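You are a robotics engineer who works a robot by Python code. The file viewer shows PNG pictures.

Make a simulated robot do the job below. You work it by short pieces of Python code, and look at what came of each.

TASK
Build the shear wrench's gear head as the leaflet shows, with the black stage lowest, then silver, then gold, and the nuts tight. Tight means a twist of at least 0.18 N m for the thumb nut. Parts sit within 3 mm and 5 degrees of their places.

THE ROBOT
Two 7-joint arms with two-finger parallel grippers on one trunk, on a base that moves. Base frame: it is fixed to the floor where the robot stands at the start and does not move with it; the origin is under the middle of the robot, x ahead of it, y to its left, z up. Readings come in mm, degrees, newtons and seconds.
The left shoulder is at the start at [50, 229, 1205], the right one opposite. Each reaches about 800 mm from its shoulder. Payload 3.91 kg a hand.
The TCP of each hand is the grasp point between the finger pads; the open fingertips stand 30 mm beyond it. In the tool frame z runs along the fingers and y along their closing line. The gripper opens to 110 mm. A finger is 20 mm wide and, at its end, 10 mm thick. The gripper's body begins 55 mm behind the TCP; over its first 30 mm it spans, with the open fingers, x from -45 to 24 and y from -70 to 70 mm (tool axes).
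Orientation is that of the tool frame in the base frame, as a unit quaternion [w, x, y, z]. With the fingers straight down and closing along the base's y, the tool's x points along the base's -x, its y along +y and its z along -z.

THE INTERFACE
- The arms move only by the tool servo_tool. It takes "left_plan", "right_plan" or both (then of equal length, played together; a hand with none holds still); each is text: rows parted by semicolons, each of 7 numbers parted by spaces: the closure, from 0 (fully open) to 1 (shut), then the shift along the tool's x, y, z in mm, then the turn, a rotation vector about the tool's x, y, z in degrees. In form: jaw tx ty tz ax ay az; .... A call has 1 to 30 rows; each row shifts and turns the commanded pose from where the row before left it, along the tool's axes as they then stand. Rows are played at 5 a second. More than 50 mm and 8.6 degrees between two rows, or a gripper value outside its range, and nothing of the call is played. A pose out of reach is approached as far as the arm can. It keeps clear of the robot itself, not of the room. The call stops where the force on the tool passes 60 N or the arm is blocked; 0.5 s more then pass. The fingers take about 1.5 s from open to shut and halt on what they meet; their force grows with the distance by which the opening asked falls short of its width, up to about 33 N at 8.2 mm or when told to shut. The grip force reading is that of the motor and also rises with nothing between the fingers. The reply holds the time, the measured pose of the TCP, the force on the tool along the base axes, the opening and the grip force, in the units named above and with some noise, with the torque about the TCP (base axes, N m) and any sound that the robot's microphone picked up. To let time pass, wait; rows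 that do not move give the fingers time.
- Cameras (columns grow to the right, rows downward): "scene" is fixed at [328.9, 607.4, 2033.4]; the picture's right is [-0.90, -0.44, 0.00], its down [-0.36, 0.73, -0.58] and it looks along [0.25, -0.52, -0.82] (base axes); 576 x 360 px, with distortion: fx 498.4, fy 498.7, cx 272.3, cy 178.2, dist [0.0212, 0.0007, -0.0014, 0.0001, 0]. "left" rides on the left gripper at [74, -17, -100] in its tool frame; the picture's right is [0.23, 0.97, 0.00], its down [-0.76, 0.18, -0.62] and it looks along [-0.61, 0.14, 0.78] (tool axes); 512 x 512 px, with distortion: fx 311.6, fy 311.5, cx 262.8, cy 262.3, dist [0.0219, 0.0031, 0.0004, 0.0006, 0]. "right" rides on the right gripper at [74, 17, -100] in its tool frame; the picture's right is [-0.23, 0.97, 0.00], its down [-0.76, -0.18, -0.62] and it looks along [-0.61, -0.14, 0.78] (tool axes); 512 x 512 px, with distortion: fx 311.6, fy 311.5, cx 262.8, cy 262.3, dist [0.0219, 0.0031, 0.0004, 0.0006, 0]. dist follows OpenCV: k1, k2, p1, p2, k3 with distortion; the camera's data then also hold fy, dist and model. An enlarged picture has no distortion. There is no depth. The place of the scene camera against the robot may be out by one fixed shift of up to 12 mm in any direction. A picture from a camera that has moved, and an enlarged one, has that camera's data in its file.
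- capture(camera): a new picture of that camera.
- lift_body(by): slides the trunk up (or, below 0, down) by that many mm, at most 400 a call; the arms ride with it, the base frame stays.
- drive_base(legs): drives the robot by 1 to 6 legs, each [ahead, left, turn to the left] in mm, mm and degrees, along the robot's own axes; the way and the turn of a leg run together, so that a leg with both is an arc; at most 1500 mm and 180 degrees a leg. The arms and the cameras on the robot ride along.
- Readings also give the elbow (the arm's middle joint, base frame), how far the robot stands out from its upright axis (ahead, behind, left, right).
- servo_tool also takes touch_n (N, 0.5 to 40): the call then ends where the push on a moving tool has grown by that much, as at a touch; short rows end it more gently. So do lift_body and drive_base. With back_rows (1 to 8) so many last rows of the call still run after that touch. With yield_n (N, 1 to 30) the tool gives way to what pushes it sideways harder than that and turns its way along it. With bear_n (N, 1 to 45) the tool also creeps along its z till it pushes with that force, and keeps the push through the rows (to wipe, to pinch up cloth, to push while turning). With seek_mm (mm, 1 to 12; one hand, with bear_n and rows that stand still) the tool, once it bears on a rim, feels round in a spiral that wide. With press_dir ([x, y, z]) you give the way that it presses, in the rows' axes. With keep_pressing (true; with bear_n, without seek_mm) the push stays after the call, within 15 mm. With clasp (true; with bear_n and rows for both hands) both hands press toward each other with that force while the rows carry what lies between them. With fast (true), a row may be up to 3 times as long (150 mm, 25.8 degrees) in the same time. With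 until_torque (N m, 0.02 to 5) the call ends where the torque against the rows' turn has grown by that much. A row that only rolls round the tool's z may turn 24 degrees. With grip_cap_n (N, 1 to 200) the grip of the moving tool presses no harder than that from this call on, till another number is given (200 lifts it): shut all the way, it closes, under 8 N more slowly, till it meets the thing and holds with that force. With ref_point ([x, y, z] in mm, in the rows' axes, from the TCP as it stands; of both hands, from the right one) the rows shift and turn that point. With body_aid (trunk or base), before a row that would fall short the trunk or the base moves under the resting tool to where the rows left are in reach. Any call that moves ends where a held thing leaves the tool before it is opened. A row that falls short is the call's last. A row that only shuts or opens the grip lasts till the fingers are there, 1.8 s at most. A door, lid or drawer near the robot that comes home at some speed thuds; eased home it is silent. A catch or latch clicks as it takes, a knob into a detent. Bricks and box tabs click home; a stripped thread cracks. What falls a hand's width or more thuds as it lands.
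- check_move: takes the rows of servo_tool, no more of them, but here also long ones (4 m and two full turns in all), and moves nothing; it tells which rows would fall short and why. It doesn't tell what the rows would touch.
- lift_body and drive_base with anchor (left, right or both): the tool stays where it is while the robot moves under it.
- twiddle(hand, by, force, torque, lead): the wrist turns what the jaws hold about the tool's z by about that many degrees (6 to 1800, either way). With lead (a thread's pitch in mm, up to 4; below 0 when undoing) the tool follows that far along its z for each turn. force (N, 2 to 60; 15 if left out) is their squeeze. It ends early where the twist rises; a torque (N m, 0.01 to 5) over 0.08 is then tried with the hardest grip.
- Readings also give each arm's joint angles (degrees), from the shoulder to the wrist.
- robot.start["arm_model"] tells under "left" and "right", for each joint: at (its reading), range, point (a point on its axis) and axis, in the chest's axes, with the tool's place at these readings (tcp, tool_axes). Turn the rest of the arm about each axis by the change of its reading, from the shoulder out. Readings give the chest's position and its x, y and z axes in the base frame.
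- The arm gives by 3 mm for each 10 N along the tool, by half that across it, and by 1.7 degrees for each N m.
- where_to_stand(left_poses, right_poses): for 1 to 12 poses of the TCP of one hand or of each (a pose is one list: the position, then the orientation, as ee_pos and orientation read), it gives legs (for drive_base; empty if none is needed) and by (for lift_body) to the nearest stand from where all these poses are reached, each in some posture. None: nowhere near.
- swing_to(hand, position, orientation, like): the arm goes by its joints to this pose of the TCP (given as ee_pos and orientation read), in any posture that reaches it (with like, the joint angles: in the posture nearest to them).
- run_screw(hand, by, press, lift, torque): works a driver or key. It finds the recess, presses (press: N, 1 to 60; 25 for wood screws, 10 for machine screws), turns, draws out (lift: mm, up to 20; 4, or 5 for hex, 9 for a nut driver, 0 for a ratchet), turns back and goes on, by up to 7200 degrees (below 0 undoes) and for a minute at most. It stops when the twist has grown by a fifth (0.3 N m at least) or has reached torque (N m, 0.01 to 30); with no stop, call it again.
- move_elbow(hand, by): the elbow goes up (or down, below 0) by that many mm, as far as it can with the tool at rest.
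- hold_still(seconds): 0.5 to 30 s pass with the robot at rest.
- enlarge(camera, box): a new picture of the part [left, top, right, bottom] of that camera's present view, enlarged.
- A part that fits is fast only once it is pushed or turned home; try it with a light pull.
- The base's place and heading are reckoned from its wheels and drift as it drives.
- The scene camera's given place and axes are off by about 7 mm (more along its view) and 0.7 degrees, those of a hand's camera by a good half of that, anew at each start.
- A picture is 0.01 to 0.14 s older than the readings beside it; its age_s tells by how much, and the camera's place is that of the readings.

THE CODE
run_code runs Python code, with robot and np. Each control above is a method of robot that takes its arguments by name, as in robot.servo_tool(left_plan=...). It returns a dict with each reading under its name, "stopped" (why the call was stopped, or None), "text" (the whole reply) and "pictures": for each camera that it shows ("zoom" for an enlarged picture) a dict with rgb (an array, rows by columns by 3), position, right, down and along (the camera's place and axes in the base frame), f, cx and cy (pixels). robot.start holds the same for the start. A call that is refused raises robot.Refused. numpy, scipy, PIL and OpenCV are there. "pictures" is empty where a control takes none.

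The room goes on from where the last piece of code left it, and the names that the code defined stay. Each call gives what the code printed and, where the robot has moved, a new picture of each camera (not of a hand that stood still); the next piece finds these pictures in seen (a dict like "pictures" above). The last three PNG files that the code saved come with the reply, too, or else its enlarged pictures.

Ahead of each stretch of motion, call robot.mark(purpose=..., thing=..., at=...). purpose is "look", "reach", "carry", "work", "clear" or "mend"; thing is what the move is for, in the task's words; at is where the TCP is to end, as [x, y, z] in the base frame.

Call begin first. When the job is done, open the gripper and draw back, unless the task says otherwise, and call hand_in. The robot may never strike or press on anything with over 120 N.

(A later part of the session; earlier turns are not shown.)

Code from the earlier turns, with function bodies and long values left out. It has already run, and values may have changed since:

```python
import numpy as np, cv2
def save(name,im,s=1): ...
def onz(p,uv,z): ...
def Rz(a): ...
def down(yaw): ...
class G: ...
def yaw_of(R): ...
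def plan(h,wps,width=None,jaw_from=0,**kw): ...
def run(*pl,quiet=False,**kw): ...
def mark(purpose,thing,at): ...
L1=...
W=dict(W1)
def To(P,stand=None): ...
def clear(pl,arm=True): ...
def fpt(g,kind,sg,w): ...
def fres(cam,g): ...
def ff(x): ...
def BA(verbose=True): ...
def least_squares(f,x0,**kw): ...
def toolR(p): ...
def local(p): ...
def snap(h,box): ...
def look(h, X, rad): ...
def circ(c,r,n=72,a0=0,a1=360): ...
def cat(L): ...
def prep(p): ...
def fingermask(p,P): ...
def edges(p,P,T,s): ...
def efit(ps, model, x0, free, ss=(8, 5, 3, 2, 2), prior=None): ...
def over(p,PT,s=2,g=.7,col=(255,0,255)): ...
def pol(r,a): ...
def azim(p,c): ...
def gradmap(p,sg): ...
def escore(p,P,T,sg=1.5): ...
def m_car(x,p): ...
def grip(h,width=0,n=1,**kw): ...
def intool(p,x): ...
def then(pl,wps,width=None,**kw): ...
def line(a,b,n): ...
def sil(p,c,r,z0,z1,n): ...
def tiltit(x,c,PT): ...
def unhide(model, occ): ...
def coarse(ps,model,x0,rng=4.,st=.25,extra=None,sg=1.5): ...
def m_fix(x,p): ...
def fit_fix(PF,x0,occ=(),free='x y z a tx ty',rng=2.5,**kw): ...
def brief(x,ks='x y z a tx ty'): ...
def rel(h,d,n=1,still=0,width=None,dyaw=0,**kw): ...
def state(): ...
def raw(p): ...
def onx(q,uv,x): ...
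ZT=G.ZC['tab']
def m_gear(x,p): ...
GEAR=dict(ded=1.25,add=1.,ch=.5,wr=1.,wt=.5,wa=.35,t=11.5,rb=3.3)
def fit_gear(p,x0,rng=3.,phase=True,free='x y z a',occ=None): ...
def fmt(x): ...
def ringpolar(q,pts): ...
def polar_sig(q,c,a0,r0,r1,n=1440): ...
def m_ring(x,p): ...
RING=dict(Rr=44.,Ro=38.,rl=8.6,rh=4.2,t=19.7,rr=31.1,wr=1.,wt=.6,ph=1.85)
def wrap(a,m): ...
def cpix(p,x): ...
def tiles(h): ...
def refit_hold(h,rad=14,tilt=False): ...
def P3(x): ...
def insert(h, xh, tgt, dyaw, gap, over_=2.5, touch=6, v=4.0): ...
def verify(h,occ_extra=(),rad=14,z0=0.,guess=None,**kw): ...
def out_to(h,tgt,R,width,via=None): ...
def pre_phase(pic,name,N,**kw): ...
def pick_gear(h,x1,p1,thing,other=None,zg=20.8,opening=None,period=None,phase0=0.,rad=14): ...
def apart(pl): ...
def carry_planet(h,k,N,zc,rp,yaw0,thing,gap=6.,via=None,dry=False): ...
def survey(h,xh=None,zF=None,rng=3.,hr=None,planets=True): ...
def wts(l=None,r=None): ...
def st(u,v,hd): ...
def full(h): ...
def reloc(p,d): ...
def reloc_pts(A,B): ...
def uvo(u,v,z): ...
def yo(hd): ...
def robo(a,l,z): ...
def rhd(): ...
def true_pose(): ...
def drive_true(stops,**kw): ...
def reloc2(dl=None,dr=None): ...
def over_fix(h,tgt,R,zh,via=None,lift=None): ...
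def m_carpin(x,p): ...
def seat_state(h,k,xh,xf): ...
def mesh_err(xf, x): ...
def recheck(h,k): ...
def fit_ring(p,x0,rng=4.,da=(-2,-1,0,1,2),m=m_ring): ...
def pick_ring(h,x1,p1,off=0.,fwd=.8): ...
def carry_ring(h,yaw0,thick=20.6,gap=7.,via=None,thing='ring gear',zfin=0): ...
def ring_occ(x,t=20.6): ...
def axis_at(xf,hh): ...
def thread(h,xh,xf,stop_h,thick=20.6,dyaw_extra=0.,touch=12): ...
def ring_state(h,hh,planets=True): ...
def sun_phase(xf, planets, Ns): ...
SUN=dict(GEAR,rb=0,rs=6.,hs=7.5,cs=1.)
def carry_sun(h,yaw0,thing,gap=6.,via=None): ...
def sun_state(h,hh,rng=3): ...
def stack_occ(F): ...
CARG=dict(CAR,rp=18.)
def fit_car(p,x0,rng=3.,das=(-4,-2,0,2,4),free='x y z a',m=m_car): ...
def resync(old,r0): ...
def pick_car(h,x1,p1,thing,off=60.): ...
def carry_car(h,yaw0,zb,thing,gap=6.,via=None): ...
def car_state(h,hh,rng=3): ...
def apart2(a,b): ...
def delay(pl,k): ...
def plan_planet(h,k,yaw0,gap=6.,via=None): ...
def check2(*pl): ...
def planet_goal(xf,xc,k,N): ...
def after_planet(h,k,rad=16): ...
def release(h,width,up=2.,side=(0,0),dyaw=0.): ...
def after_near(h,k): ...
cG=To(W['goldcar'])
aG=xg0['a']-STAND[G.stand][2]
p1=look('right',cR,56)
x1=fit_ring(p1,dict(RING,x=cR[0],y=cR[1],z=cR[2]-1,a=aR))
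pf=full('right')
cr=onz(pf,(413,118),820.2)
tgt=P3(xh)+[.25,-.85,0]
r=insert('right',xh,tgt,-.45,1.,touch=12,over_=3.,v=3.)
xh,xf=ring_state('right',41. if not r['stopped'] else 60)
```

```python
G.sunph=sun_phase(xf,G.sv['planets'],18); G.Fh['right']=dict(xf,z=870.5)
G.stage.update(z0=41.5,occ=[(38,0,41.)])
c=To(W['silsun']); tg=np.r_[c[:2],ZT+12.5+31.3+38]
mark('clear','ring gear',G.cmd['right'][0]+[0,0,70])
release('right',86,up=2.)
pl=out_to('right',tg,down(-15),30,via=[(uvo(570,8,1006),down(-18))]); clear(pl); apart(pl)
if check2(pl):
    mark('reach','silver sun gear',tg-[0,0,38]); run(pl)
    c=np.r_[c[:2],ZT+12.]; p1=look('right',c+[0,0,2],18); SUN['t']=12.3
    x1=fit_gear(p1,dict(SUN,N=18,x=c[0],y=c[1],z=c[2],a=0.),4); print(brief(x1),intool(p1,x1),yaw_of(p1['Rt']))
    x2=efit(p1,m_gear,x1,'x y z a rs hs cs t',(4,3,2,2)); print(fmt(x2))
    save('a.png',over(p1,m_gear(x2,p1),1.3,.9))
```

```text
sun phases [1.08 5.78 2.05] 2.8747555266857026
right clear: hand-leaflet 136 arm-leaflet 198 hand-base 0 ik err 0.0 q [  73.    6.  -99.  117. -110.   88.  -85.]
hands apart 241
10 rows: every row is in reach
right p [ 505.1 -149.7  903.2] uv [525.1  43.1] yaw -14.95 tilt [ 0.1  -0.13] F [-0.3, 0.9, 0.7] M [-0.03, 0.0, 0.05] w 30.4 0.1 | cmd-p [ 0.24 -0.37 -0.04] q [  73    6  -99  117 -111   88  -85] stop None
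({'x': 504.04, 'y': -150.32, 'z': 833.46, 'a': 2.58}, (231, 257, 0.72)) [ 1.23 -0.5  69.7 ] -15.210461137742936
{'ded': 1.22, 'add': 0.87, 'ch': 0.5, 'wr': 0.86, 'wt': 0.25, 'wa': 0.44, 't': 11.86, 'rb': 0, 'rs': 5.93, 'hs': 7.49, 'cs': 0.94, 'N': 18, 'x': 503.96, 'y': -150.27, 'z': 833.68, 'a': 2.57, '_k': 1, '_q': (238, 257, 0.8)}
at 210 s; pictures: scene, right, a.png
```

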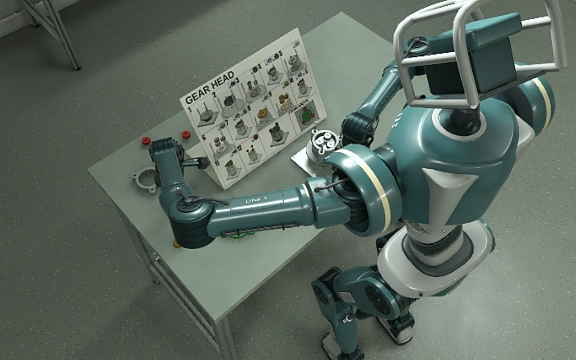

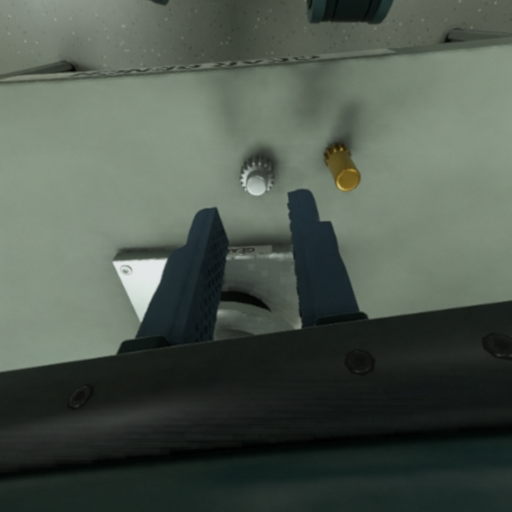

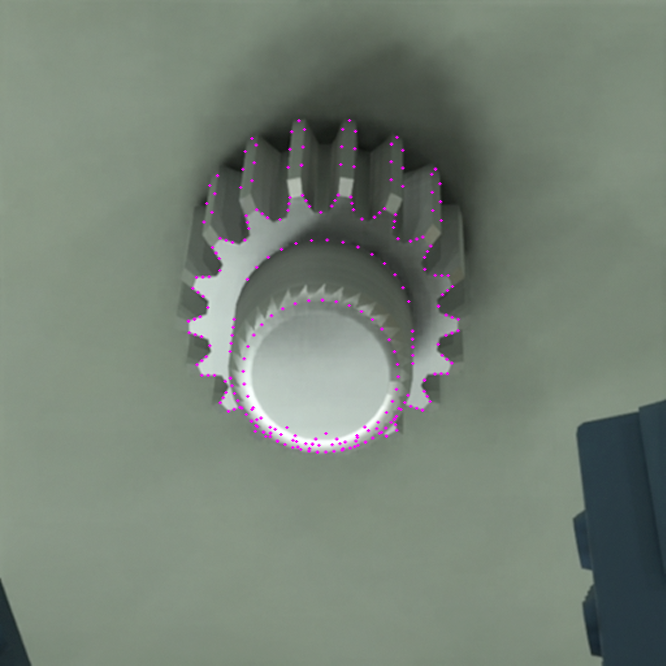

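```python
_mg=m_gear
def m_gear(x,p):
    if not x.get('rs'): return _mg(x,p)
    c=P3(x); P,T=_mg(dict(x,rs=0,_az=x.setdefault('_az',{})),p); az=x['_az'][id(p)]; key=('m',id(p),x.get('_k',0))
    if key not in x['_az']:
        o_=p['position']; ok=np.ones(len(P),bool)
        for z in np.arange(c[2]+.3,c[2]+x['hs'],1.):
            X=o_+(P-o_)*((z-o_[2])/(P[:,2:3]-o_[2])); ok&=np.hypot(X[:,0]-c[0],X[:,1]-c[1])>x['rs']+.3
        x['_az'][key]=ok
    k=x['_az'][key]
    S=cat([circ(c+[0,0,x['hs']-x['cs']],x['rs'],36,az+100,az+260),circ(c,x['rs'],16,az-70,az+70)]+sil(p,c,x['rs'],1,x['hs']-x['cs']-.5,int(x['hs']/1.5)+2)+([circ(c+[0,0,x['hs']],x['rs']-x['cs'],36)] if x.get('top',0) else []))
    return cat([(P[k],T[k]),tiltit(x,c,S)])
x1=fit_gear(p1,dict(x2,t=12.3,rs=5.98,hs=7.6,cs=1.1),1,False); print(brief(x1))
p3,x4=pick_gear('right',x1,p1,'silver sun gear',zg=31.0,opening=24,phase0=G.sunph,rad=15)
carry_sun('right',-24,'silver sun gear',gap=3.5,via=[(uvo(575,5,1016),down(-23))])
xh,xf=sun_state('right',None)
```

```text
({'x': 504.07, 'y': -150.34, 'z': 833.38, 'a': 2.56}, (195, 201, 0.85))
right p [ 504.2 -151.5  864.1] uv [524.9  41.1] yaw -20.17 tilt [-0.02 -0.11] F [-0.17, 0.05, 0.01] M [-0.01, 0.02, -0.01] w 10.4 33.1 | cmd-p [-0.13  1.16  0.28] q [  69    6 -103  114 -116   85  -82] stop None
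in hand ({'x': 503.81, 'y': -150.01, 'z': 833.61, 'a': 2.68}, (73, 190, 0.79)) [ 0.37  0.28 30.77] 3.07
right clear: hand-leaflet 141 arm-leaflet 203 hand-base 0 ik err 0.2 q [  78.   11.  -88.  102. -101.   92.  -98.]
hands apart 241
right 12 rows: every row is in reach
yaw -24.411942466479907
right p [ 600.7 -226.   957.1] uv [641.8   6.5] yaw -24.60 tilt [0.25 0.06] F [-0.6, 0.3, 0.2] M [-0.05, -0.02, 0.0] w 10.4 33.0 | cmd-p [-0.26  0.39  1.27] q [  78   12  -88  103 -101   92  -98] stop None
held ({'x': 600.13, 'y': -225.04, 'z': 928.42, 'a': -2.16}, (72, 190, 0.67)) moved in hand [ 0.22  0.02 -0.82] -0.53
base ({'x': 600.99, 'y': -224.67, 'z': 870.91, 'a': -24.09, 'tx': 0.16, 'ty': -0.11}, (202, 1644, 0.82)) sun off [-0.75 -0.21  0.  ] top 57.51 phase -0.95
 planet 0 (rad,tan) [-0.55 -0.45] mesh to base -0.51 (85, 198, 0.88)
 planet 1 (rad,tan) [0.11 0.29] mesh to base 0.33 (174, 176, 0.91)
 planet 2 (rad,tan) [ 0.31 -0.56] mesh to base -0.91 (27, 142, 0.89)
at 214 s; pictures: scene, right, a.png
```

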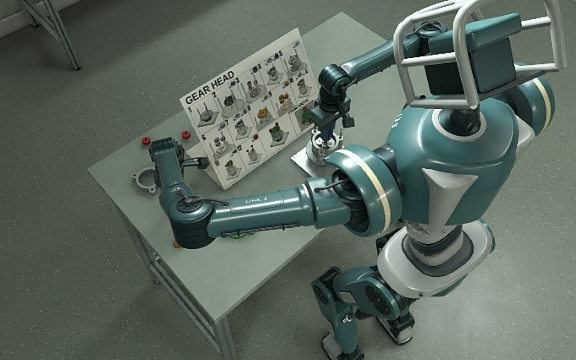

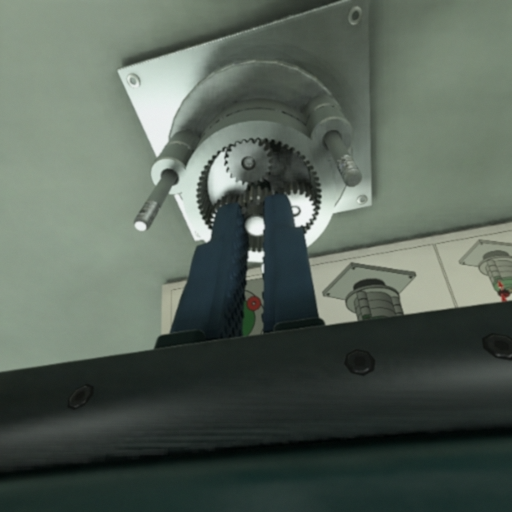

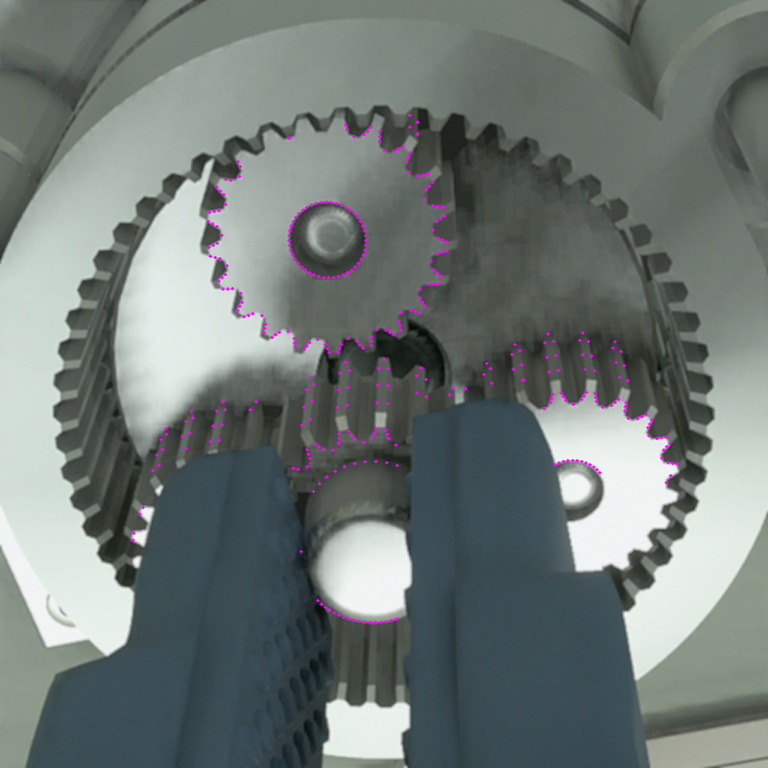

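```python
tgt=np.r_[xh['x']+.2,xh['y']-.05,xf['z']+41.+.7]
r=insert('right',xh,tgt,.7,3.,touch=8,over_=1.8,v=2.5)
xh,xf=sun_state('right',41.6 if not r['stopped'] else 52,2)
```

```text
shift [  0.21  -0.05 -15.81] turn 0.70
right p [ 599.7 -226.8  942.7] uv [641.1   5.4] yaw -23.77 tilt [0.25 0.06] F [-0.36, 0.09, 4.82] M [-0.02, 0.05, 0.04] w 10.2 33.1 | cmd-p [ 0.94  1.15 -1.94] q [  77   12  -90  102 -103   90  -99] stop None
held ({'x': 600.54, 'y': -225.49, 'z': 910.23, 'a': -0.66}, (62, 190, 0.69)) moved in hand [-0.13 -0.23 -0.24] 0.27
base ({'x': 600.41, 'y': -225.11, 'z': 868.16, 'a': -24.15, 'tx': 0.13, 'ty': -0.02}, (203, 1584, 0.87)) sun off [ 0.14 -0.29  0.  ] top 42.07 phase 0.62
 planet 0 (rad,tan) [-0.58 -0.43] mesh to base -0.55 (44, 202, 0.84)
 planet 1 (rad,tan) [0.14 0.3 ] mesh to base 0.28 (172, 173, 0.91)
 planet 2 (rad,tan) [ 0.81 -0.55] mesh to base -1.27 (15, 185, 0.8)
at 217 s; pictures: scene, right, a.png
```

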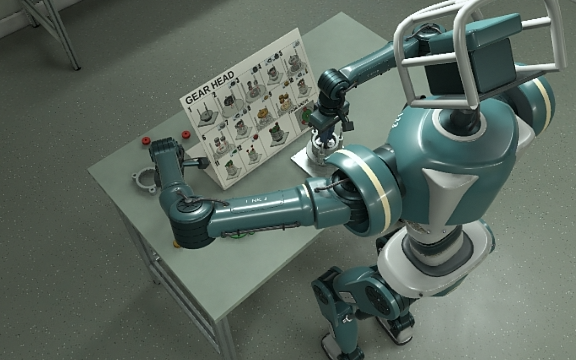

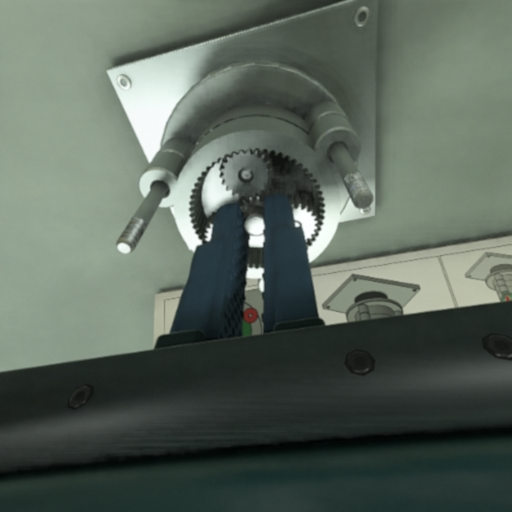

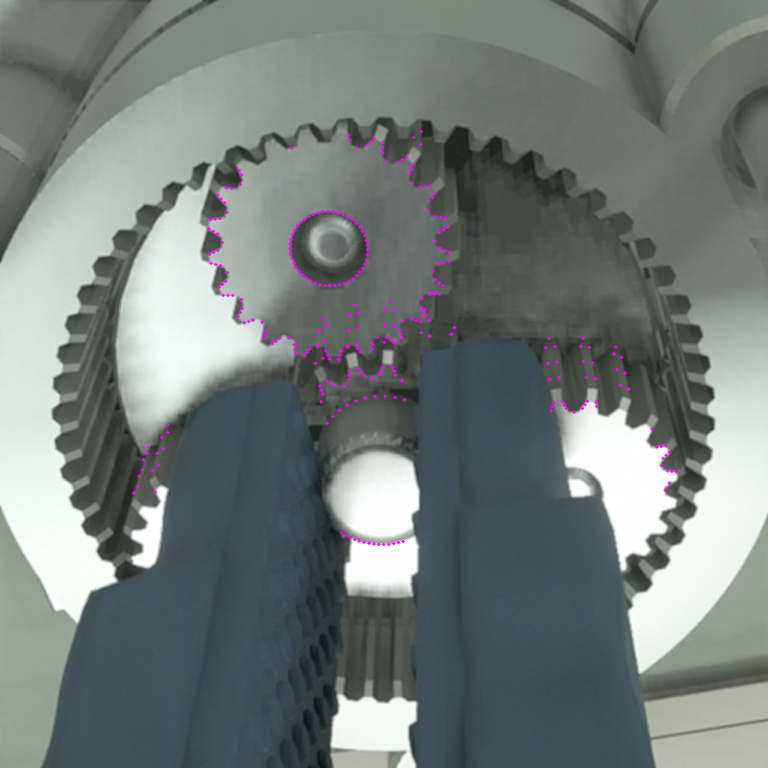

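```python
mark('clear','silver sun gear',G.cmd['right'][0]+[0,0,70])
release('right',26,up=1.)
F=dict(xf,z=xf['z']+2); xf_,mm=fit_fix(tiles('right'),F,stack_occ(F),rng=2,z0=41.5); print(brief(xf_))
pc=look('right',P3(xf_)+[0,0,41],16)
xs_=fit_gear(pc,dict(xh,x=xf_['x'],y=xf_['y']-.3,z=xf_['z']+41.,_az={}),1.2,False,'x y z a'); print('sun',(P3(xs_)-P3(xf_)).round(2),xs_['_q'])
save('a.png',over(pc,m_gear(xs_,pc),1.3,1))
G.Fh['right']=dict(xf_,z=870.5)
p0,R0_=G.cmd['right']
plr=plan('right',[(np.r_[p0[:2],998],R0_)],v=28,ease=False); plr=then(plr,[(np.r_[p0[:2]+[-15,-60],1045],R0_),(robo(350,-300,1140),down(rhd()-10))],width=40); clear(plr); check2(plr)
p1=look('left',cG,34); x1=fit_car(p1,dict(CARG,x=cG[0],y=cG[1],z=cG[2]-1,a=aG),4,(-2,0,2)); print(brief(x1),intool(p1,x1))
save('b.png',over(p1,m_car(x1,p1),1,1))
```

```text
({'x': 600.41, 'y': -225.19, 'z': 870.35, 'a': -24.25, 'tx': 0.11, 'ty': -0.01}, (236, 1584, 0.84))
sun [-0.01 -0.3  41.81] (167, 190, 0.7)
right clear: hand-leaflet 142 arm-leaflet 204 hand-base 0 ik err 0.0 q [  92.   69.  -67.  121.  -76.  111. -116.]
14 rows: every row is in reach
({'x': 907.91, 'y': 94.24, 'z': 828.83, 'a': -33.79}, (340, 342, 0.82)) [ 0.14 -0.58 60.03]
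at 218 s; pictures: scene, right, a.png, b.png
```

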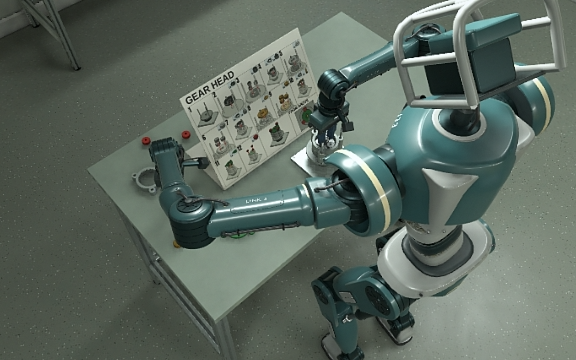

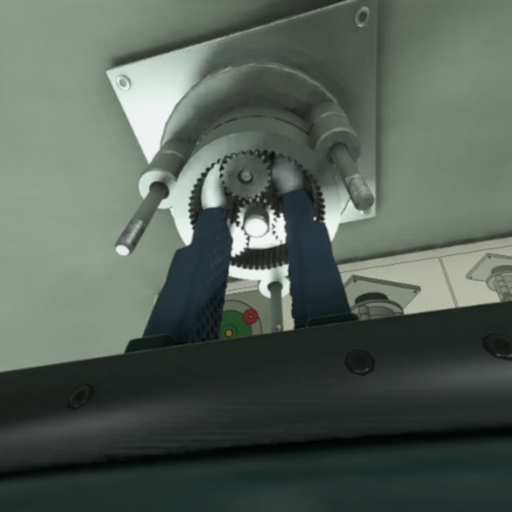

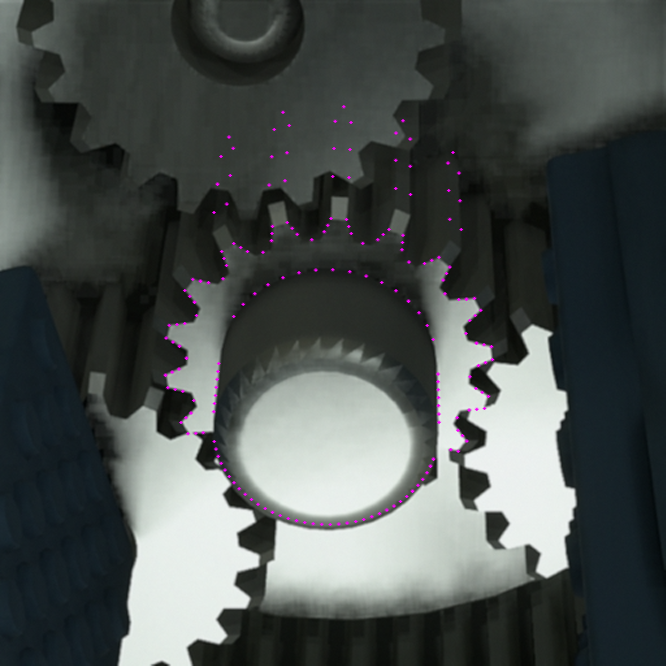

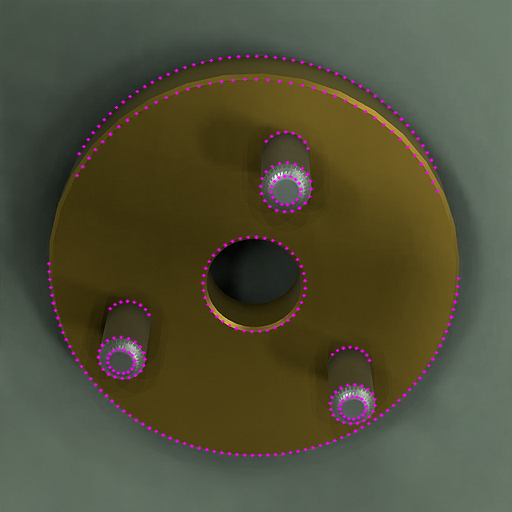

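```python
mark('clear','silver sun gear',plr['poses'][-1][0]); run(plr,quiet=True)
p3,x4=pick_car('left',x1,p1,'gold carrier')
carry_car('left',-23.5,41.,'gold carrier',via=[(uvo(770,350,965),down(15)),(uvo(680,90,1010),down(-18))])
xh,xf=car_state('left',None)
```

```text
left p [907.5  93.7 851.8] uv [812.2 415.5] yaw 26.24 tilt [ 0.16 -0.2 ] F [0.09, -0.03, 0.19] M [-0.05, 0.0, 0.02] w 54.2 33.1 | cmd-p [0.41 0.54 1.73] q [  81   67 -110   80  -89   62 -107] stop None
in hand ({'x': 908.39, 'y': 94.34, 'z': 829.02, 'a': -33.63}, (330, 342, 0.73)) [-0.49 -0.03 24.52] -60.09
left clear: hand-leaflet 50 arm-leaflet 97 hand-base 0 ik err 0.2 q [  91.   22. -103.  111.  -93.   78.  -81.]
hands apart 200
left 19 rows: every row is in reach
yaw -23.550199490899757
left p [ 599.8 -225.7  956. ] uv [640.8   6.5] yaw -23.65 tilt [ 0.07 -0.25] F [0.1, -0.2, -1.1] M [-0.03, 0.0, 0.01] w 54.2 32.9 | cmd-p [1.   0.73 1.52] q [  90   21 -103  111  -94   78  -80] stop None
held ({'x': 601.2, 'y': -225.31, 'z': 933.07, 'a': -83.54}, (327, 342, 0.81)) moved in hand [ 0.06 -0.01 -0.07] -0.05
base ({'x': 601.28, 'y': -225.34, 'z': 871.11, 'a': -23.93, 'tx': -0.27, 'ty': -0.01}, (232, 1662, 0.97)) carrier off [-0.07 -0.26  0.  ] top 61.96 turn 0.39
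at 227 s; pictures: scene, right, left, a.png
```

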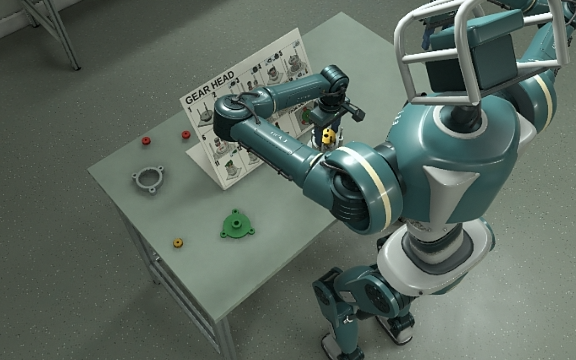

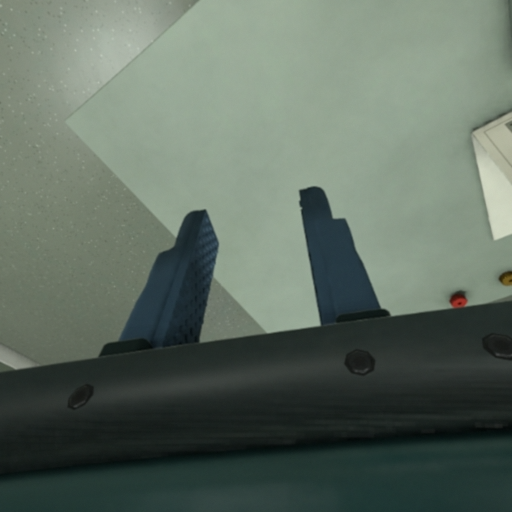

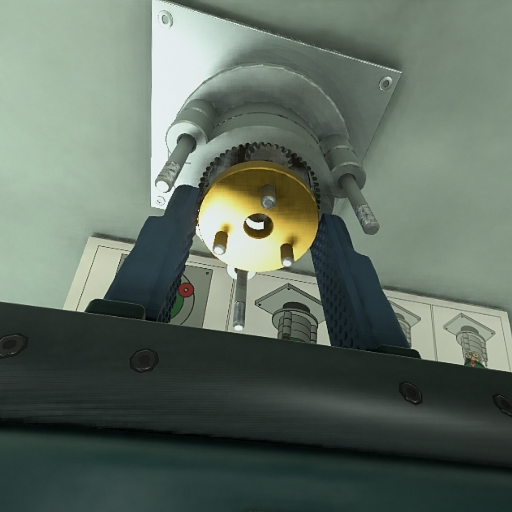

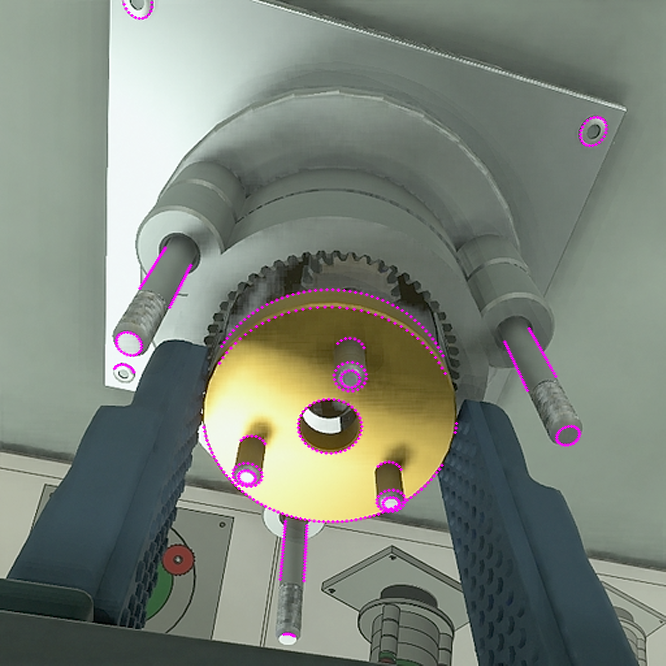

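```python
G.Fh['left']=dict(xf)
tgt=axis_at(xf,49.)+[-.1,-.3,0]
r=insert('left',xh,tgt,-.35,5.,touch=10,over_=1.8,v=3.)
xh,xf=car_state('left',49. if not r['stopped'] else 55,2)
```

```text
shift [ -0.03  -0.1  -12.96] turn -0.35
left p [ 599.6 -226.5  943.6] uv [640.9   5.7] yaw -23.65 tilt [ 0.07 -0.25] F [0.19, 0.86, 5.31] M [0.06, -0.01, 0.0] w 54.2 32.2 | cmd-p [ 1.18  1.43 -0.84] q [  89   21 -104  110  -96   77  -81] stop None
held ({'x': 601.07, 'y': -225.41, 'z': 918.45, 'a': -83.45}, (324, 342, 0.86)) moved in hand [ 0.1  -0.03 -0.2 ] 0.01
base ({'x': 600.53, 'y': -224.95, 'z': 869.43, 'a': -23.91, 'tx': -0.23, 'ty': 0.19}, (219, 1596, 0.96)) carrier off [ 0.38 -0.66  0.  ] top 49.02 turn 0.46
at 229 s; pictures: scene, left, a.png
```

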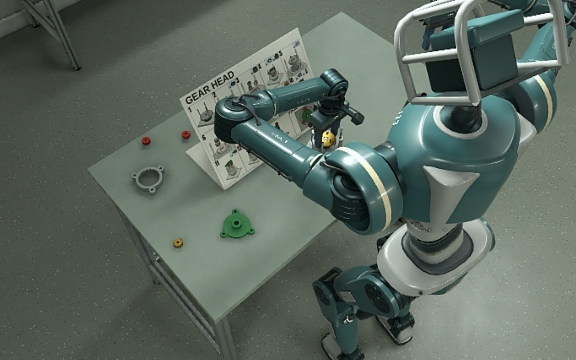

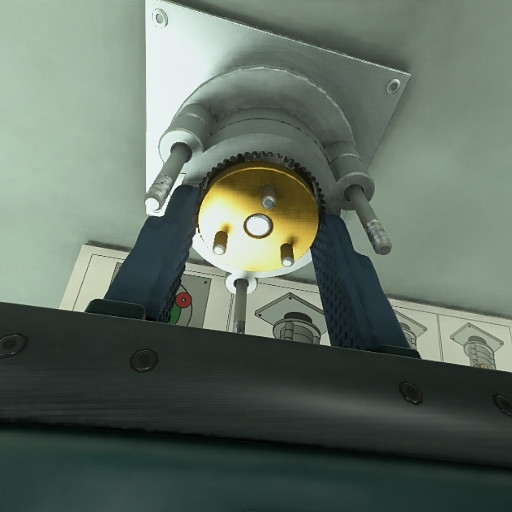

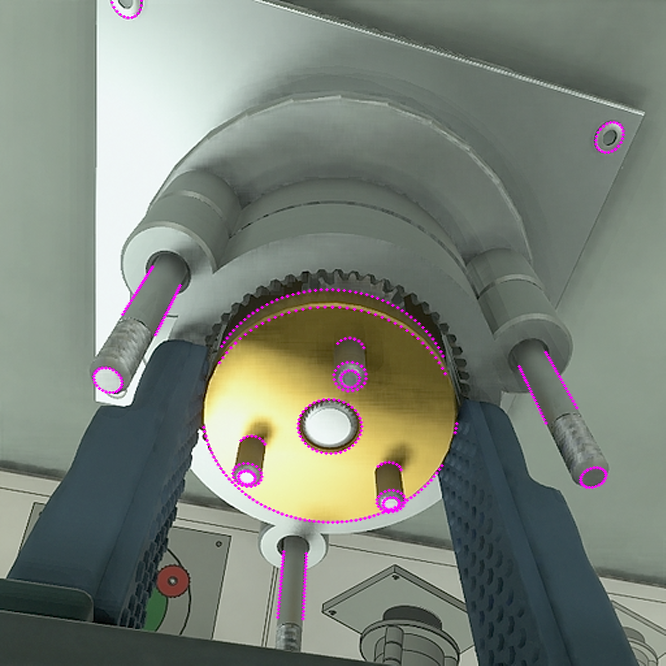

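```python
G.stage=dict(N=24,zc=49.,CAR=CARG,placed=[],z0=41.5,occ=[(38,0,41.),(28,41,49)])
mark('clear','gold carrier',G.cmd['left'][0]+[0,0,60])
release('left',63,up=.7,side=(-.2,.55),dyaw=-.3)
xf_,xc_=survey('left',None,zF=xf['z']+1.4,rng=2); G.Fh['left']=dict(xf_,z=870.8)
a=pre_phase(L1['gold'],'goldp',24); ph0=-2.625; yw=25+wrap(a-ph0-25,15); print(yw)
c=To(W['goldp']); tg=np.r_[c[:2],ZT+32+38]
pl=out_to('left',tg,down(yw),40,via=[(uvo(685,110,1008),down(-10))]); clear(pl)
if check2(pl):
    mark('reach','gold planet gear',tg-[0,0,38]); run(pl)
    p1=look('left',c,20); x1=fit_gear(p1,dict(GEAR,N=24,x=c[0],y=c[1],z=c[2]-1,a=a),4); print(brief(x1),intool(p1,x1))
    save('a.png',over(p1,m_gear(x1,p1),1,.8))
```

```text
base ({'x': 599.99, 'y': -224.79, 'z': 871.59, 'a': -23.89, 'tx': -0.06, 'ty': 0.07}, (223, 1596, 0.97))
carrier ({'x': 600.33, 'y': -225.24, 'z': 920.67, 'a': 35.94}, (333, 342, 0.88)) off [ 0.34 -0.45 49.08] turn -0.17
goldp ({'x': 849.99, 'y': 182.73, 'z': 832.78, 'a': 6.3}, (259, 265, 0.93))
21.26108515229049
left clear: hand-leaflet 83 arm-leaflet 170 hand-base 0 ik err 0.0 q [  89.   89. -113.   95.  -92.   66. -119.]
18 rows: every row is in reach
left p [856.5 201.7 891.5] uv [725.6 497.8] yaw 21.32 tilt [ 0.06 -0.34] F [0.0, -0.7, -0.7] M [0.01, 0.0, 0.0] w 40.4 0.0 | cmd-p [ 0.49 -0.54 -0.14] q [  81   90 -104   96  -92   67 -119] stop None
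({'x': 857.11, 'y': 199.9, 'z': 832.85, 'a': 3.66}, (265, 265, 0.98)) [ 0.09 -0.97 58.52]
at 234 s; pictures: scene, left, a.png
```

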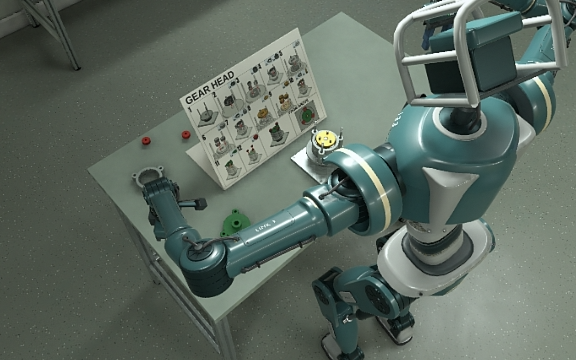

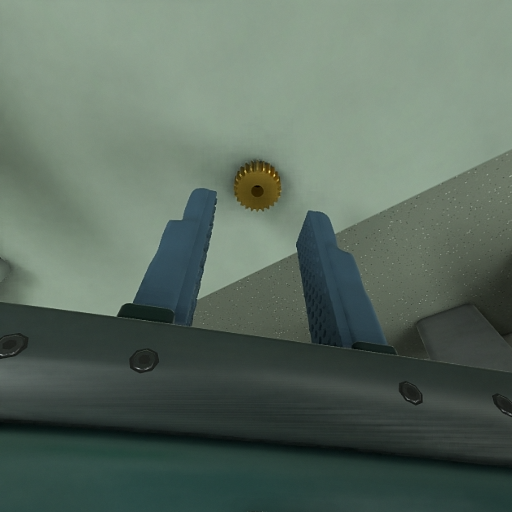

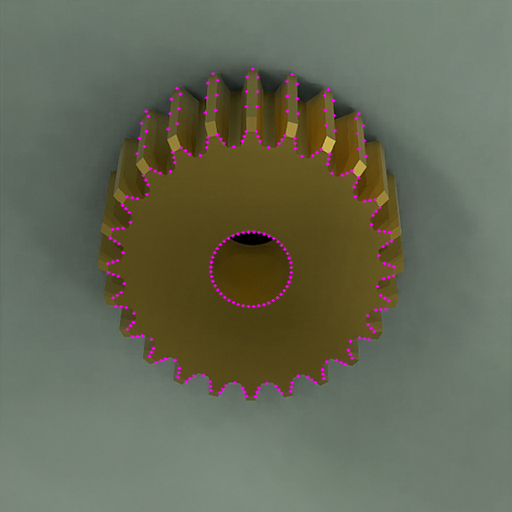

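```python
p3,x4=pick_gear('left',x1,p1,'gold planet gear',phase0=ph0,rad=17)
pl,tcp=plan_planet('left',0,G.Fh['left']['a']+60,gap=5,via=[(uvo(690,110,1010),down(34))]); clear(pl); apart(pl)
if check2(pl):
    mark('carry','gold planet gear',tcp); run(pl)
    ph,xh=refit_hold('left',17); xf,xc=survey('left',xh,zF=G.Fh['left']['z'],rng=4); G.Fh['left']=dict(xf)
    tgt,psi=planet_goal(xf,xc,0,24); print(tgt-P3(xh),wrap(psi-xh['a'],15))
    save('a.png',over(G.sv['pc'],G.sv['PT'],1.1,1))
```

```text
left p [855.  199.2 851.6] uv [725.1 494.9] yaw 21.32 tilt [ 0.06 -0.34] F [-0.13, -0.13, -0.09] M [0.01, 0.04, -0.02] w 22.2 32.7 | cmd-p [2.11 0.7  2.05] q [  77   86 -107   92  -92   60 -119] stop None
in hand ({'x': 857.55, 'y': 199.92, 'z': 834.24, 'a': 3.77}, (219, 265, 0.92)) [-0.46 -0.06 19.41] -2.71
yaw 36.19285833635958
left clear: hand-leaflet 83 arm-leaflet 165 hand-base 0 ik err 0.3 q [ 87.  26. -96. 112. -95.  84. -24.]
hands apart 161
19 rows: every row is in reach
left p [ 613.8 -216.4  965.1] uv [650.5  20.2] yaw 36.47 tilt [-0.14  0.07] F [-0.3, 0.5, 0.0] M [0.0, 0.01, -0.01] w 22.2 33.3 | cmd-p [0.32 1.99 2.31] q [ 86  25 -96 112 -96  84 -24] stop None
held ({'x': 614.41, 'y': -214.24, 'z': 948.05, 'a': 18.86}, (219, 265, 0.91)) moved in hand [ 0.08  0.   -0.05] -0.06
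base ({'x': 600.74, 'y': -224.74, 'z': 871.55, 'a': -23.89, 'tx': -0.18, 'ty': -0.2}, (206, 1728, 0.88))
carrier ({'x': 600.87, 'y': -225.15, 'z': 920.55, 'a': 35.9}, (247, 271, 0.87)) off [ 0.13 -0.4  49.  ] turn -0.20
[  1.04  -0.35 -15.5 ] 1.8594323647804991
at 240 s; pictures: scene, left, a.png
```

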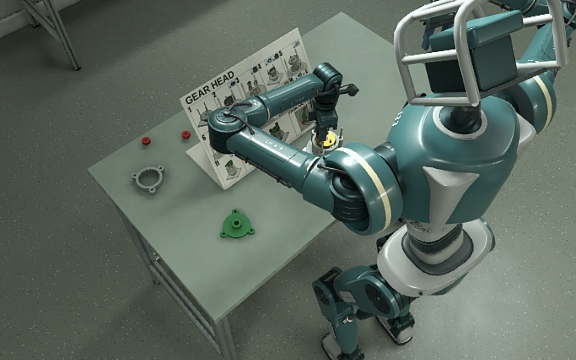

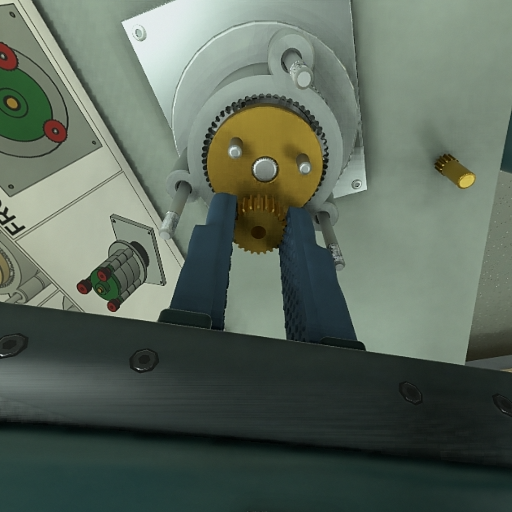

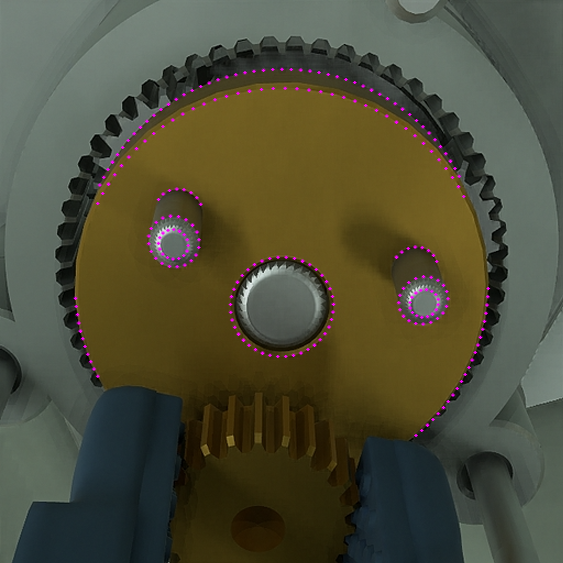

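```python
th=xf['a']+60
r=insert('left',xh,tgt+pol(.1,th+90),wrap(psi-xh['a'],15)-.4,4,touch=10,over_=1.1,v=3.)
xh,xf,xc=after_planet('left',0,17)
```

```text
shift [  0.99  -0.27 -15.5 ] turn 1.46
left p [ 615.2 -216.3  949.7] uv [651.8  20.8] yaw 37.81 tilt [-0.15  0.07] F [-0.14, -0.01, 0.98] M [-0.01, 0.01, -0.01] w 22.2 32.2 | cmd-p [-0.09  1.62  1.11] q [ 85  25 -97 111 -98  83 -23] stop None
held ({'x': 615.4, 'y': -214.51, 'z': 931.43, 'a': 20.17}, (219, 265, 0.95)) moved in hand [ 0.07 -0.   -0.03] -0.05
base ({'x': 600.38, 'y': -224.71, 'z': 870.39, 'a': -23.85, 'tx': -0.13, 'ty': -0.14}, (205, 1656, 0.89))
carrier ({'x': 600.65, 'y': -225.16, 'z': 919.39, 'a': 35.95}, (236, 265, 0.87)) off [ 0.27 -0.44 49.01] turn -0.20
(rad,tan) pin [-0.01 -0.78] planet [ 0.19 -0.83] top 61.05 mesh -0.28 {} xy [ 0.64 -0.56  0.05]
at 243 s; pictures: scene, left, a.png
```

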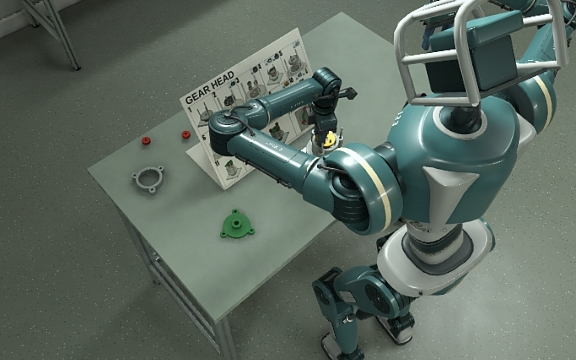

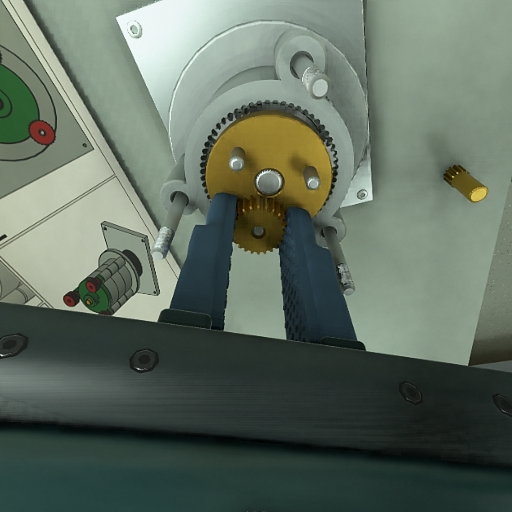

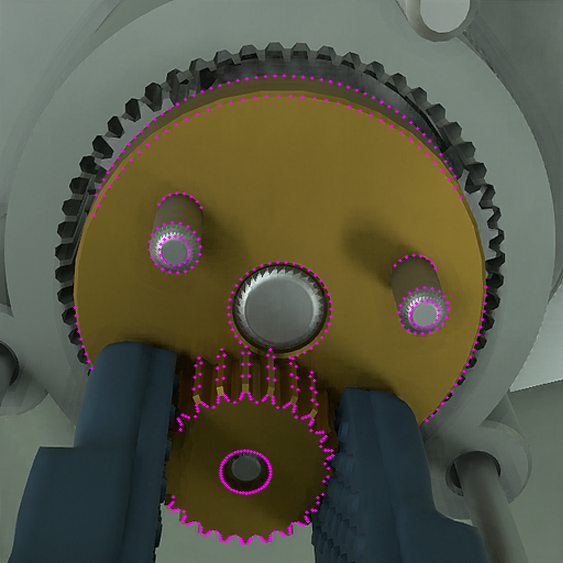

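```python
G.stage['placed']=[0]
mark('clear','gold planet gear',robo(385,150,1140))
release('left',33,up=.5)
p0,R0_=G.cmd['left']
pl=plan('left',[(np.r_[p0[:2],1000],R0_)],v=28,ease=False); pl=then(pl,[(np.r_[p0[:2]+[5,25],1050],Rz(-18)@R0_),(robo(385,150,1140),down(rhd()+5))],width=40); clear(pl); apart(pl)
if check2(pl):
    run(pl)
    mark('reach','gold planet gears',np.r_[W['goldp2'][:2],853])
    drive_true([st(165,480,0),st(560,885,-90),st(1045,885,-90),st(1445,490,-180),st(1440,5,-180)])
```

```text
left clear: hand-leaflet 120 arm-leaflet 203 hand-base 0 ik err 0.2 q [ 101.   43.  -79.  113.  -75.  103. -102.]
hands apart 164
13 rows: every row is in reach
left p [ 684.  -137.8 1139.3] uv [687.5 118.9] yaw -28.13 tilt [-0.14 -0.08] F [0.9, 0.1, -1.1] M [0.01, 0.0, -0.02] w 40.2 0.0 | cmd-p [0.84 1.2  0.7 ] q [ 100   42  -78  114  -76  103 -102] stop None
[[-174.6, 453.2, 9.43], [-7.9, 628.3, -90.0], [0.0, 485.0, 0.0], [-3.9, 624.4, -90.0], [5.0, 485.0, 0.0]]
odometry [1206.1, -539.6, 150.6] guess [103.13 -63.74   8.2 ] took 24.0 None [436.0, 295.0, 488.0, 581.0]
at 270 s; pictures: scene, right, left
```

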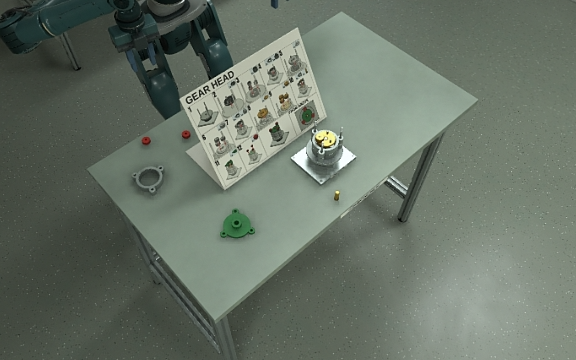

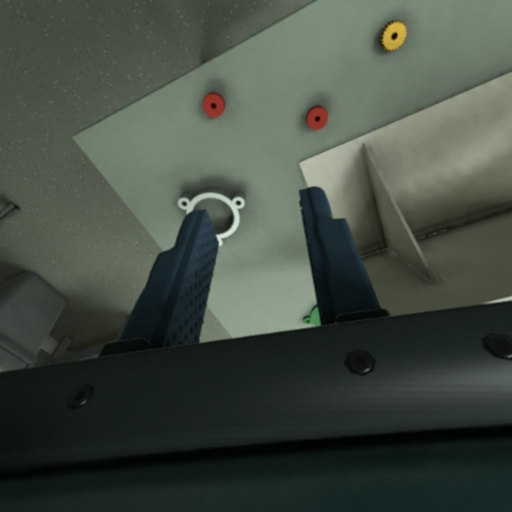

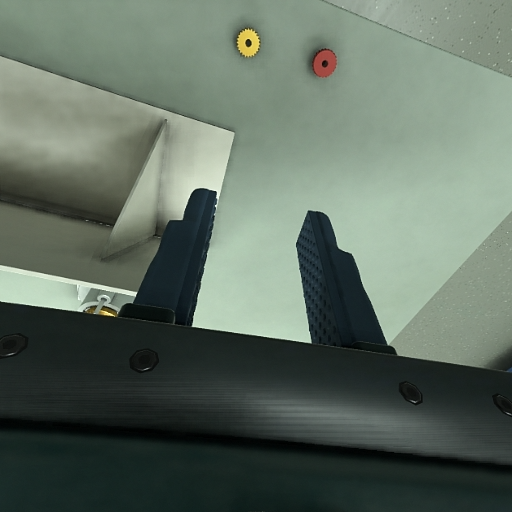

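```python
reloc2({'goldp2':(248,43),'nut3':(325,64)},{'goldp3':(394,36),'nut1':(213,105),'nut2':(317,118),'ringL1':(239,202),'ringL3':(183,203)})
pls=[];X={}
for h,n in (('left','goldp2'),('right','goldp3')):
    c=To(W[n]); q=look(h,c,28); x=fit_gear(q,dict(GEAR,N=24,x=c[0],y=c[1],z=c[2],a=0.),6.,free='x y a'); print(n,brief(x),P3(x)-c); X[h]=x
    y0=yaw_of(G.cmd[h][1]); yw=y0+wrap(x['a']-ph0-y0,15); tg=np.r_[x['x'],x['y'],ZT+32.5+38]
    pl=plan(h,[(tg+[0,0,45],down(yw)),(tg,down(yw))],blend=30); clear(pl); pls.append(pl)
apart2(*pls)
if check2(*pls):
    run(*pls); P1={}
    for h in X:
        P1[h]=look(h,P3(X[h]),20); X[h]=fit_gear(P1[h],X[h],4); print(brief(X[h]),intool(P1[h],X[h]))
    save('a.png',np.hstack([over(P1[h],m_gear(X[h],P1[h]),1,.8) for h in X]))
```

```text
stand [ 72.02 -60.34   7.01] res [[0.7, 2.0], [0.8, 1.7], [-1.1, 0.2], [-0.4, -1.2], [-0.0, -0.5], [-0.7, -1.9], [0.7, -0.4]]
robot truly at [1410.43  -16.75] 178.808049226463
goldp2 ({'x': 841.61, 'y': -476.04, 'z': 832.78, 'a': 1.39}, (269, 270, 0.97)) [0.92 1.71 0.  ]
left clear: hand-leaflet 62 arm-leaflet 79 hand-base 287 ik err 0.0 q [  74.   40.  -98.  120. -110.   81.  -94.]
goldp3 ({'x': 966.71, 'y': -231.0, 'z': 832.78, 'a': 6.2}, (269, 270, 0.93)) [-1.45  0.17  0.  ]
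right clear: hand-leaflet 67 arm-leaflet 74 hand-base 289 ik err 0.0 q [  67.   45.  -89.  119. -112.   85.  -98.]
hands apart 132
9 rows: every row is in reach
left p [ 842.9 -474.3  892.8] uv [ 957.4 -137.4] yaw 154.35 tilt [ 0.09 -0.14] F [-0.4, 1.1, -0.2] M [0.04, 0.01, 0.01] w 40.2 0.1 | cmd-p [-1.29 -1.74 -0.94] q [  74   40  -98  120 -110   81  -94] stop None
right p [ 968.9 -229.5  890.3] uv [986.3 136.4] yaw 144.00 tilt [-0.11  0.04] F [0.3, 0.0, 0.0] M [-0.02, 0.01, 0.0] w 40.0 0.0 | cmd-p [-2.19 -1.5   1.56] q [  66   46  -89  120 -113   85  -98] stop None
({'x': 840.79, 'y': -477.71, 'z': 831.23, 'a': 1.32}, (265, 265, 0.98)) [-0.18  1.77 60.63]
({'x': 965.93, 'y': -231.67, 'z': 833.44, 'a': 6.18}, (265, 265, 0.97)) [-0.23  0.88 58.41]
at 273 s; pictures: scene, right, left, a.png
```

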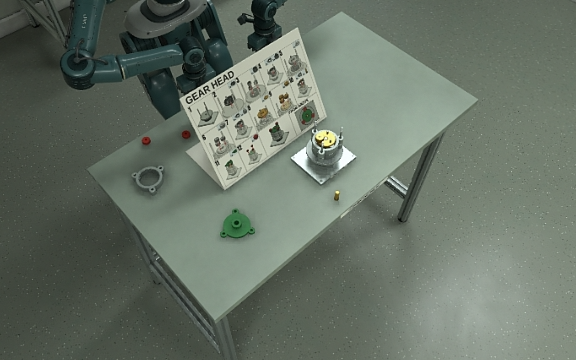

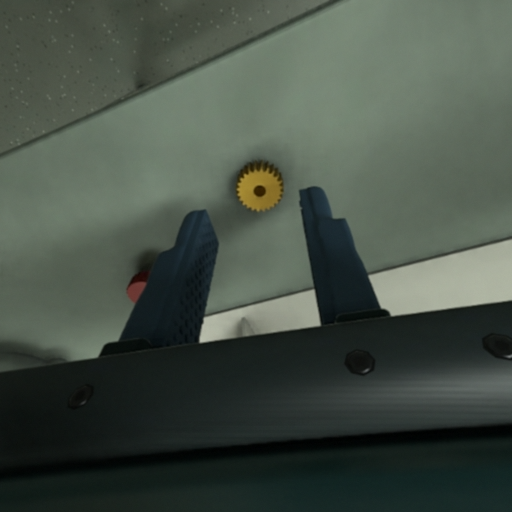

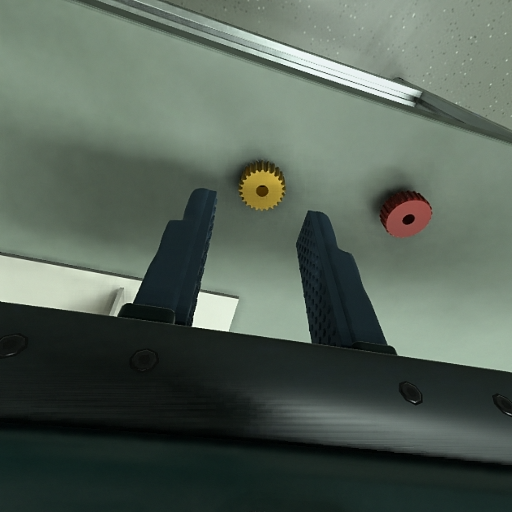

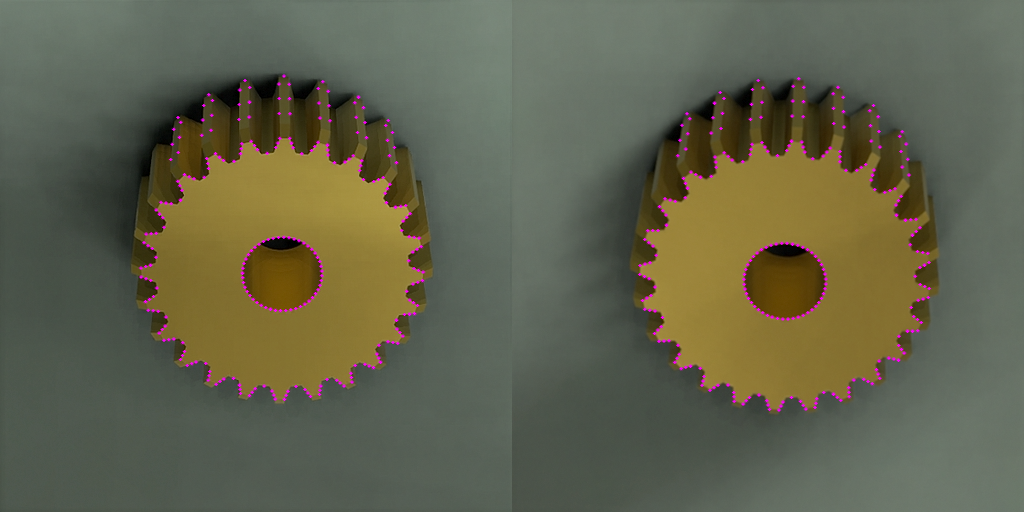

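```python
pls=[]
for h in X:
    dy=wrap(X[h]['a']-ph0-yaw_of(P1[h]['Rt']),15); R=Rz(dy)@G.cmd[h][1]; g=P3(X[h])+[0,0,21.1]
    pls.append(plan(h,[(g+[0,0,20],R),(g,R)],width=36,v=18,blend=8))
run(*pls,quiet=True)
run(*[dict(h=h,poses=[G.cmd[h]],jaws=[1.]) for h in X])
for h in X:
    p3=look(h,P3(X[h]),17); x4=fit_gear(p3,X[h],1.5,False); G.hold[h]=dict(x=x4,t=intool(p3,x4),a=x4['a']-yaw_of(p3['Rt'])); print('in hand',brief(x4),G.hold[h]['t'],round(wrap(G.hold[h]['a'],15),2))
pls=[plan(h,[(G.cmd[h][0]+[5,0,90],G.cmd[h][1]),(robo(a_,l_,1145),down(rhd()+d_))],blend=40) for h,a_,l_,d_ in (('left',370,250,8),('right',360,-230,-15))]
for pl in pls: clear(pl)
if check2(*pls):
    mark('carry','gold planet gears',[617,-273,953]); run(*pls,quiet=True)
    drive_true([st(1445,490,-180),st(1045,885,-90),st(560,885,-90),st(165,480,0),st(290,80,-15)])
save('a.png',np.zeros((8,8,3),np.uint8))
```

```text
left p [ 841.4 -475.5  854.2] uv [ 956.4 -139. ] yaw 153.76 tilt [ 0.09 -0.14] F [-0.04, -0.28, -0.09] M [0.0, 0.0, -0.02] w 21.9 33.2 | cmd-p [-0.61 -2.21 -1.87] q [  70   39 -100  116 -115   77  -95] stop None
right p [ 967.5 -230.2  853.8] uv [985.3 135.3] yaw 144.00 tilt [-0.11  0.04] F [0.01, 0.13, 0.12] M [0.02, -0.03, 0.02] w 22.3 33.0 | cmd-p [-1.57 -1.47  0.74] q [  62   44  -91  116 -117   81 -100] stop None
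in hand ({'x': 840.54, 'y': -477.58, 'z': 830.73, 'a': 1.14}, (216, 265, 0.97)) [-0.35 -0.02 21.6 ] -2.75
in hand ({'x': 966.48, 'y': -232.12, 'z': 832.83, 'a': 6.15}, (214, 265, 0.93)) [ 0.7   0.04 21.71] -2.66
left clear: hand-leaflet 72 arm-leaflet 82 hand-base 288 ik err 0.0 q [ 101.   61.  -77.  120.  -74.  106. -111.]
right clear: hand-leaflet 68 arm-leaflet 76 hand-base 289 ik err 0.0 q [ 92.  57. -67. 122. -75. 110. -98.]
10 rows: every row is in reach
[[-29.3, -506.6, 1.19], [3.9, -624.4, 90.0], [-0.0, -485.0, 0.0], [7.9, -628.3, 90.0], [176.6, -381.4, -15.0]]
odometry [285.2, 53.5, -40.3] guess [ 35.03 -59.43   4.1 ] took 24.0 None [415.0, 295.0, 555.0, 550.0]
at 301 s; pictures: scene, right, left, a.png
```

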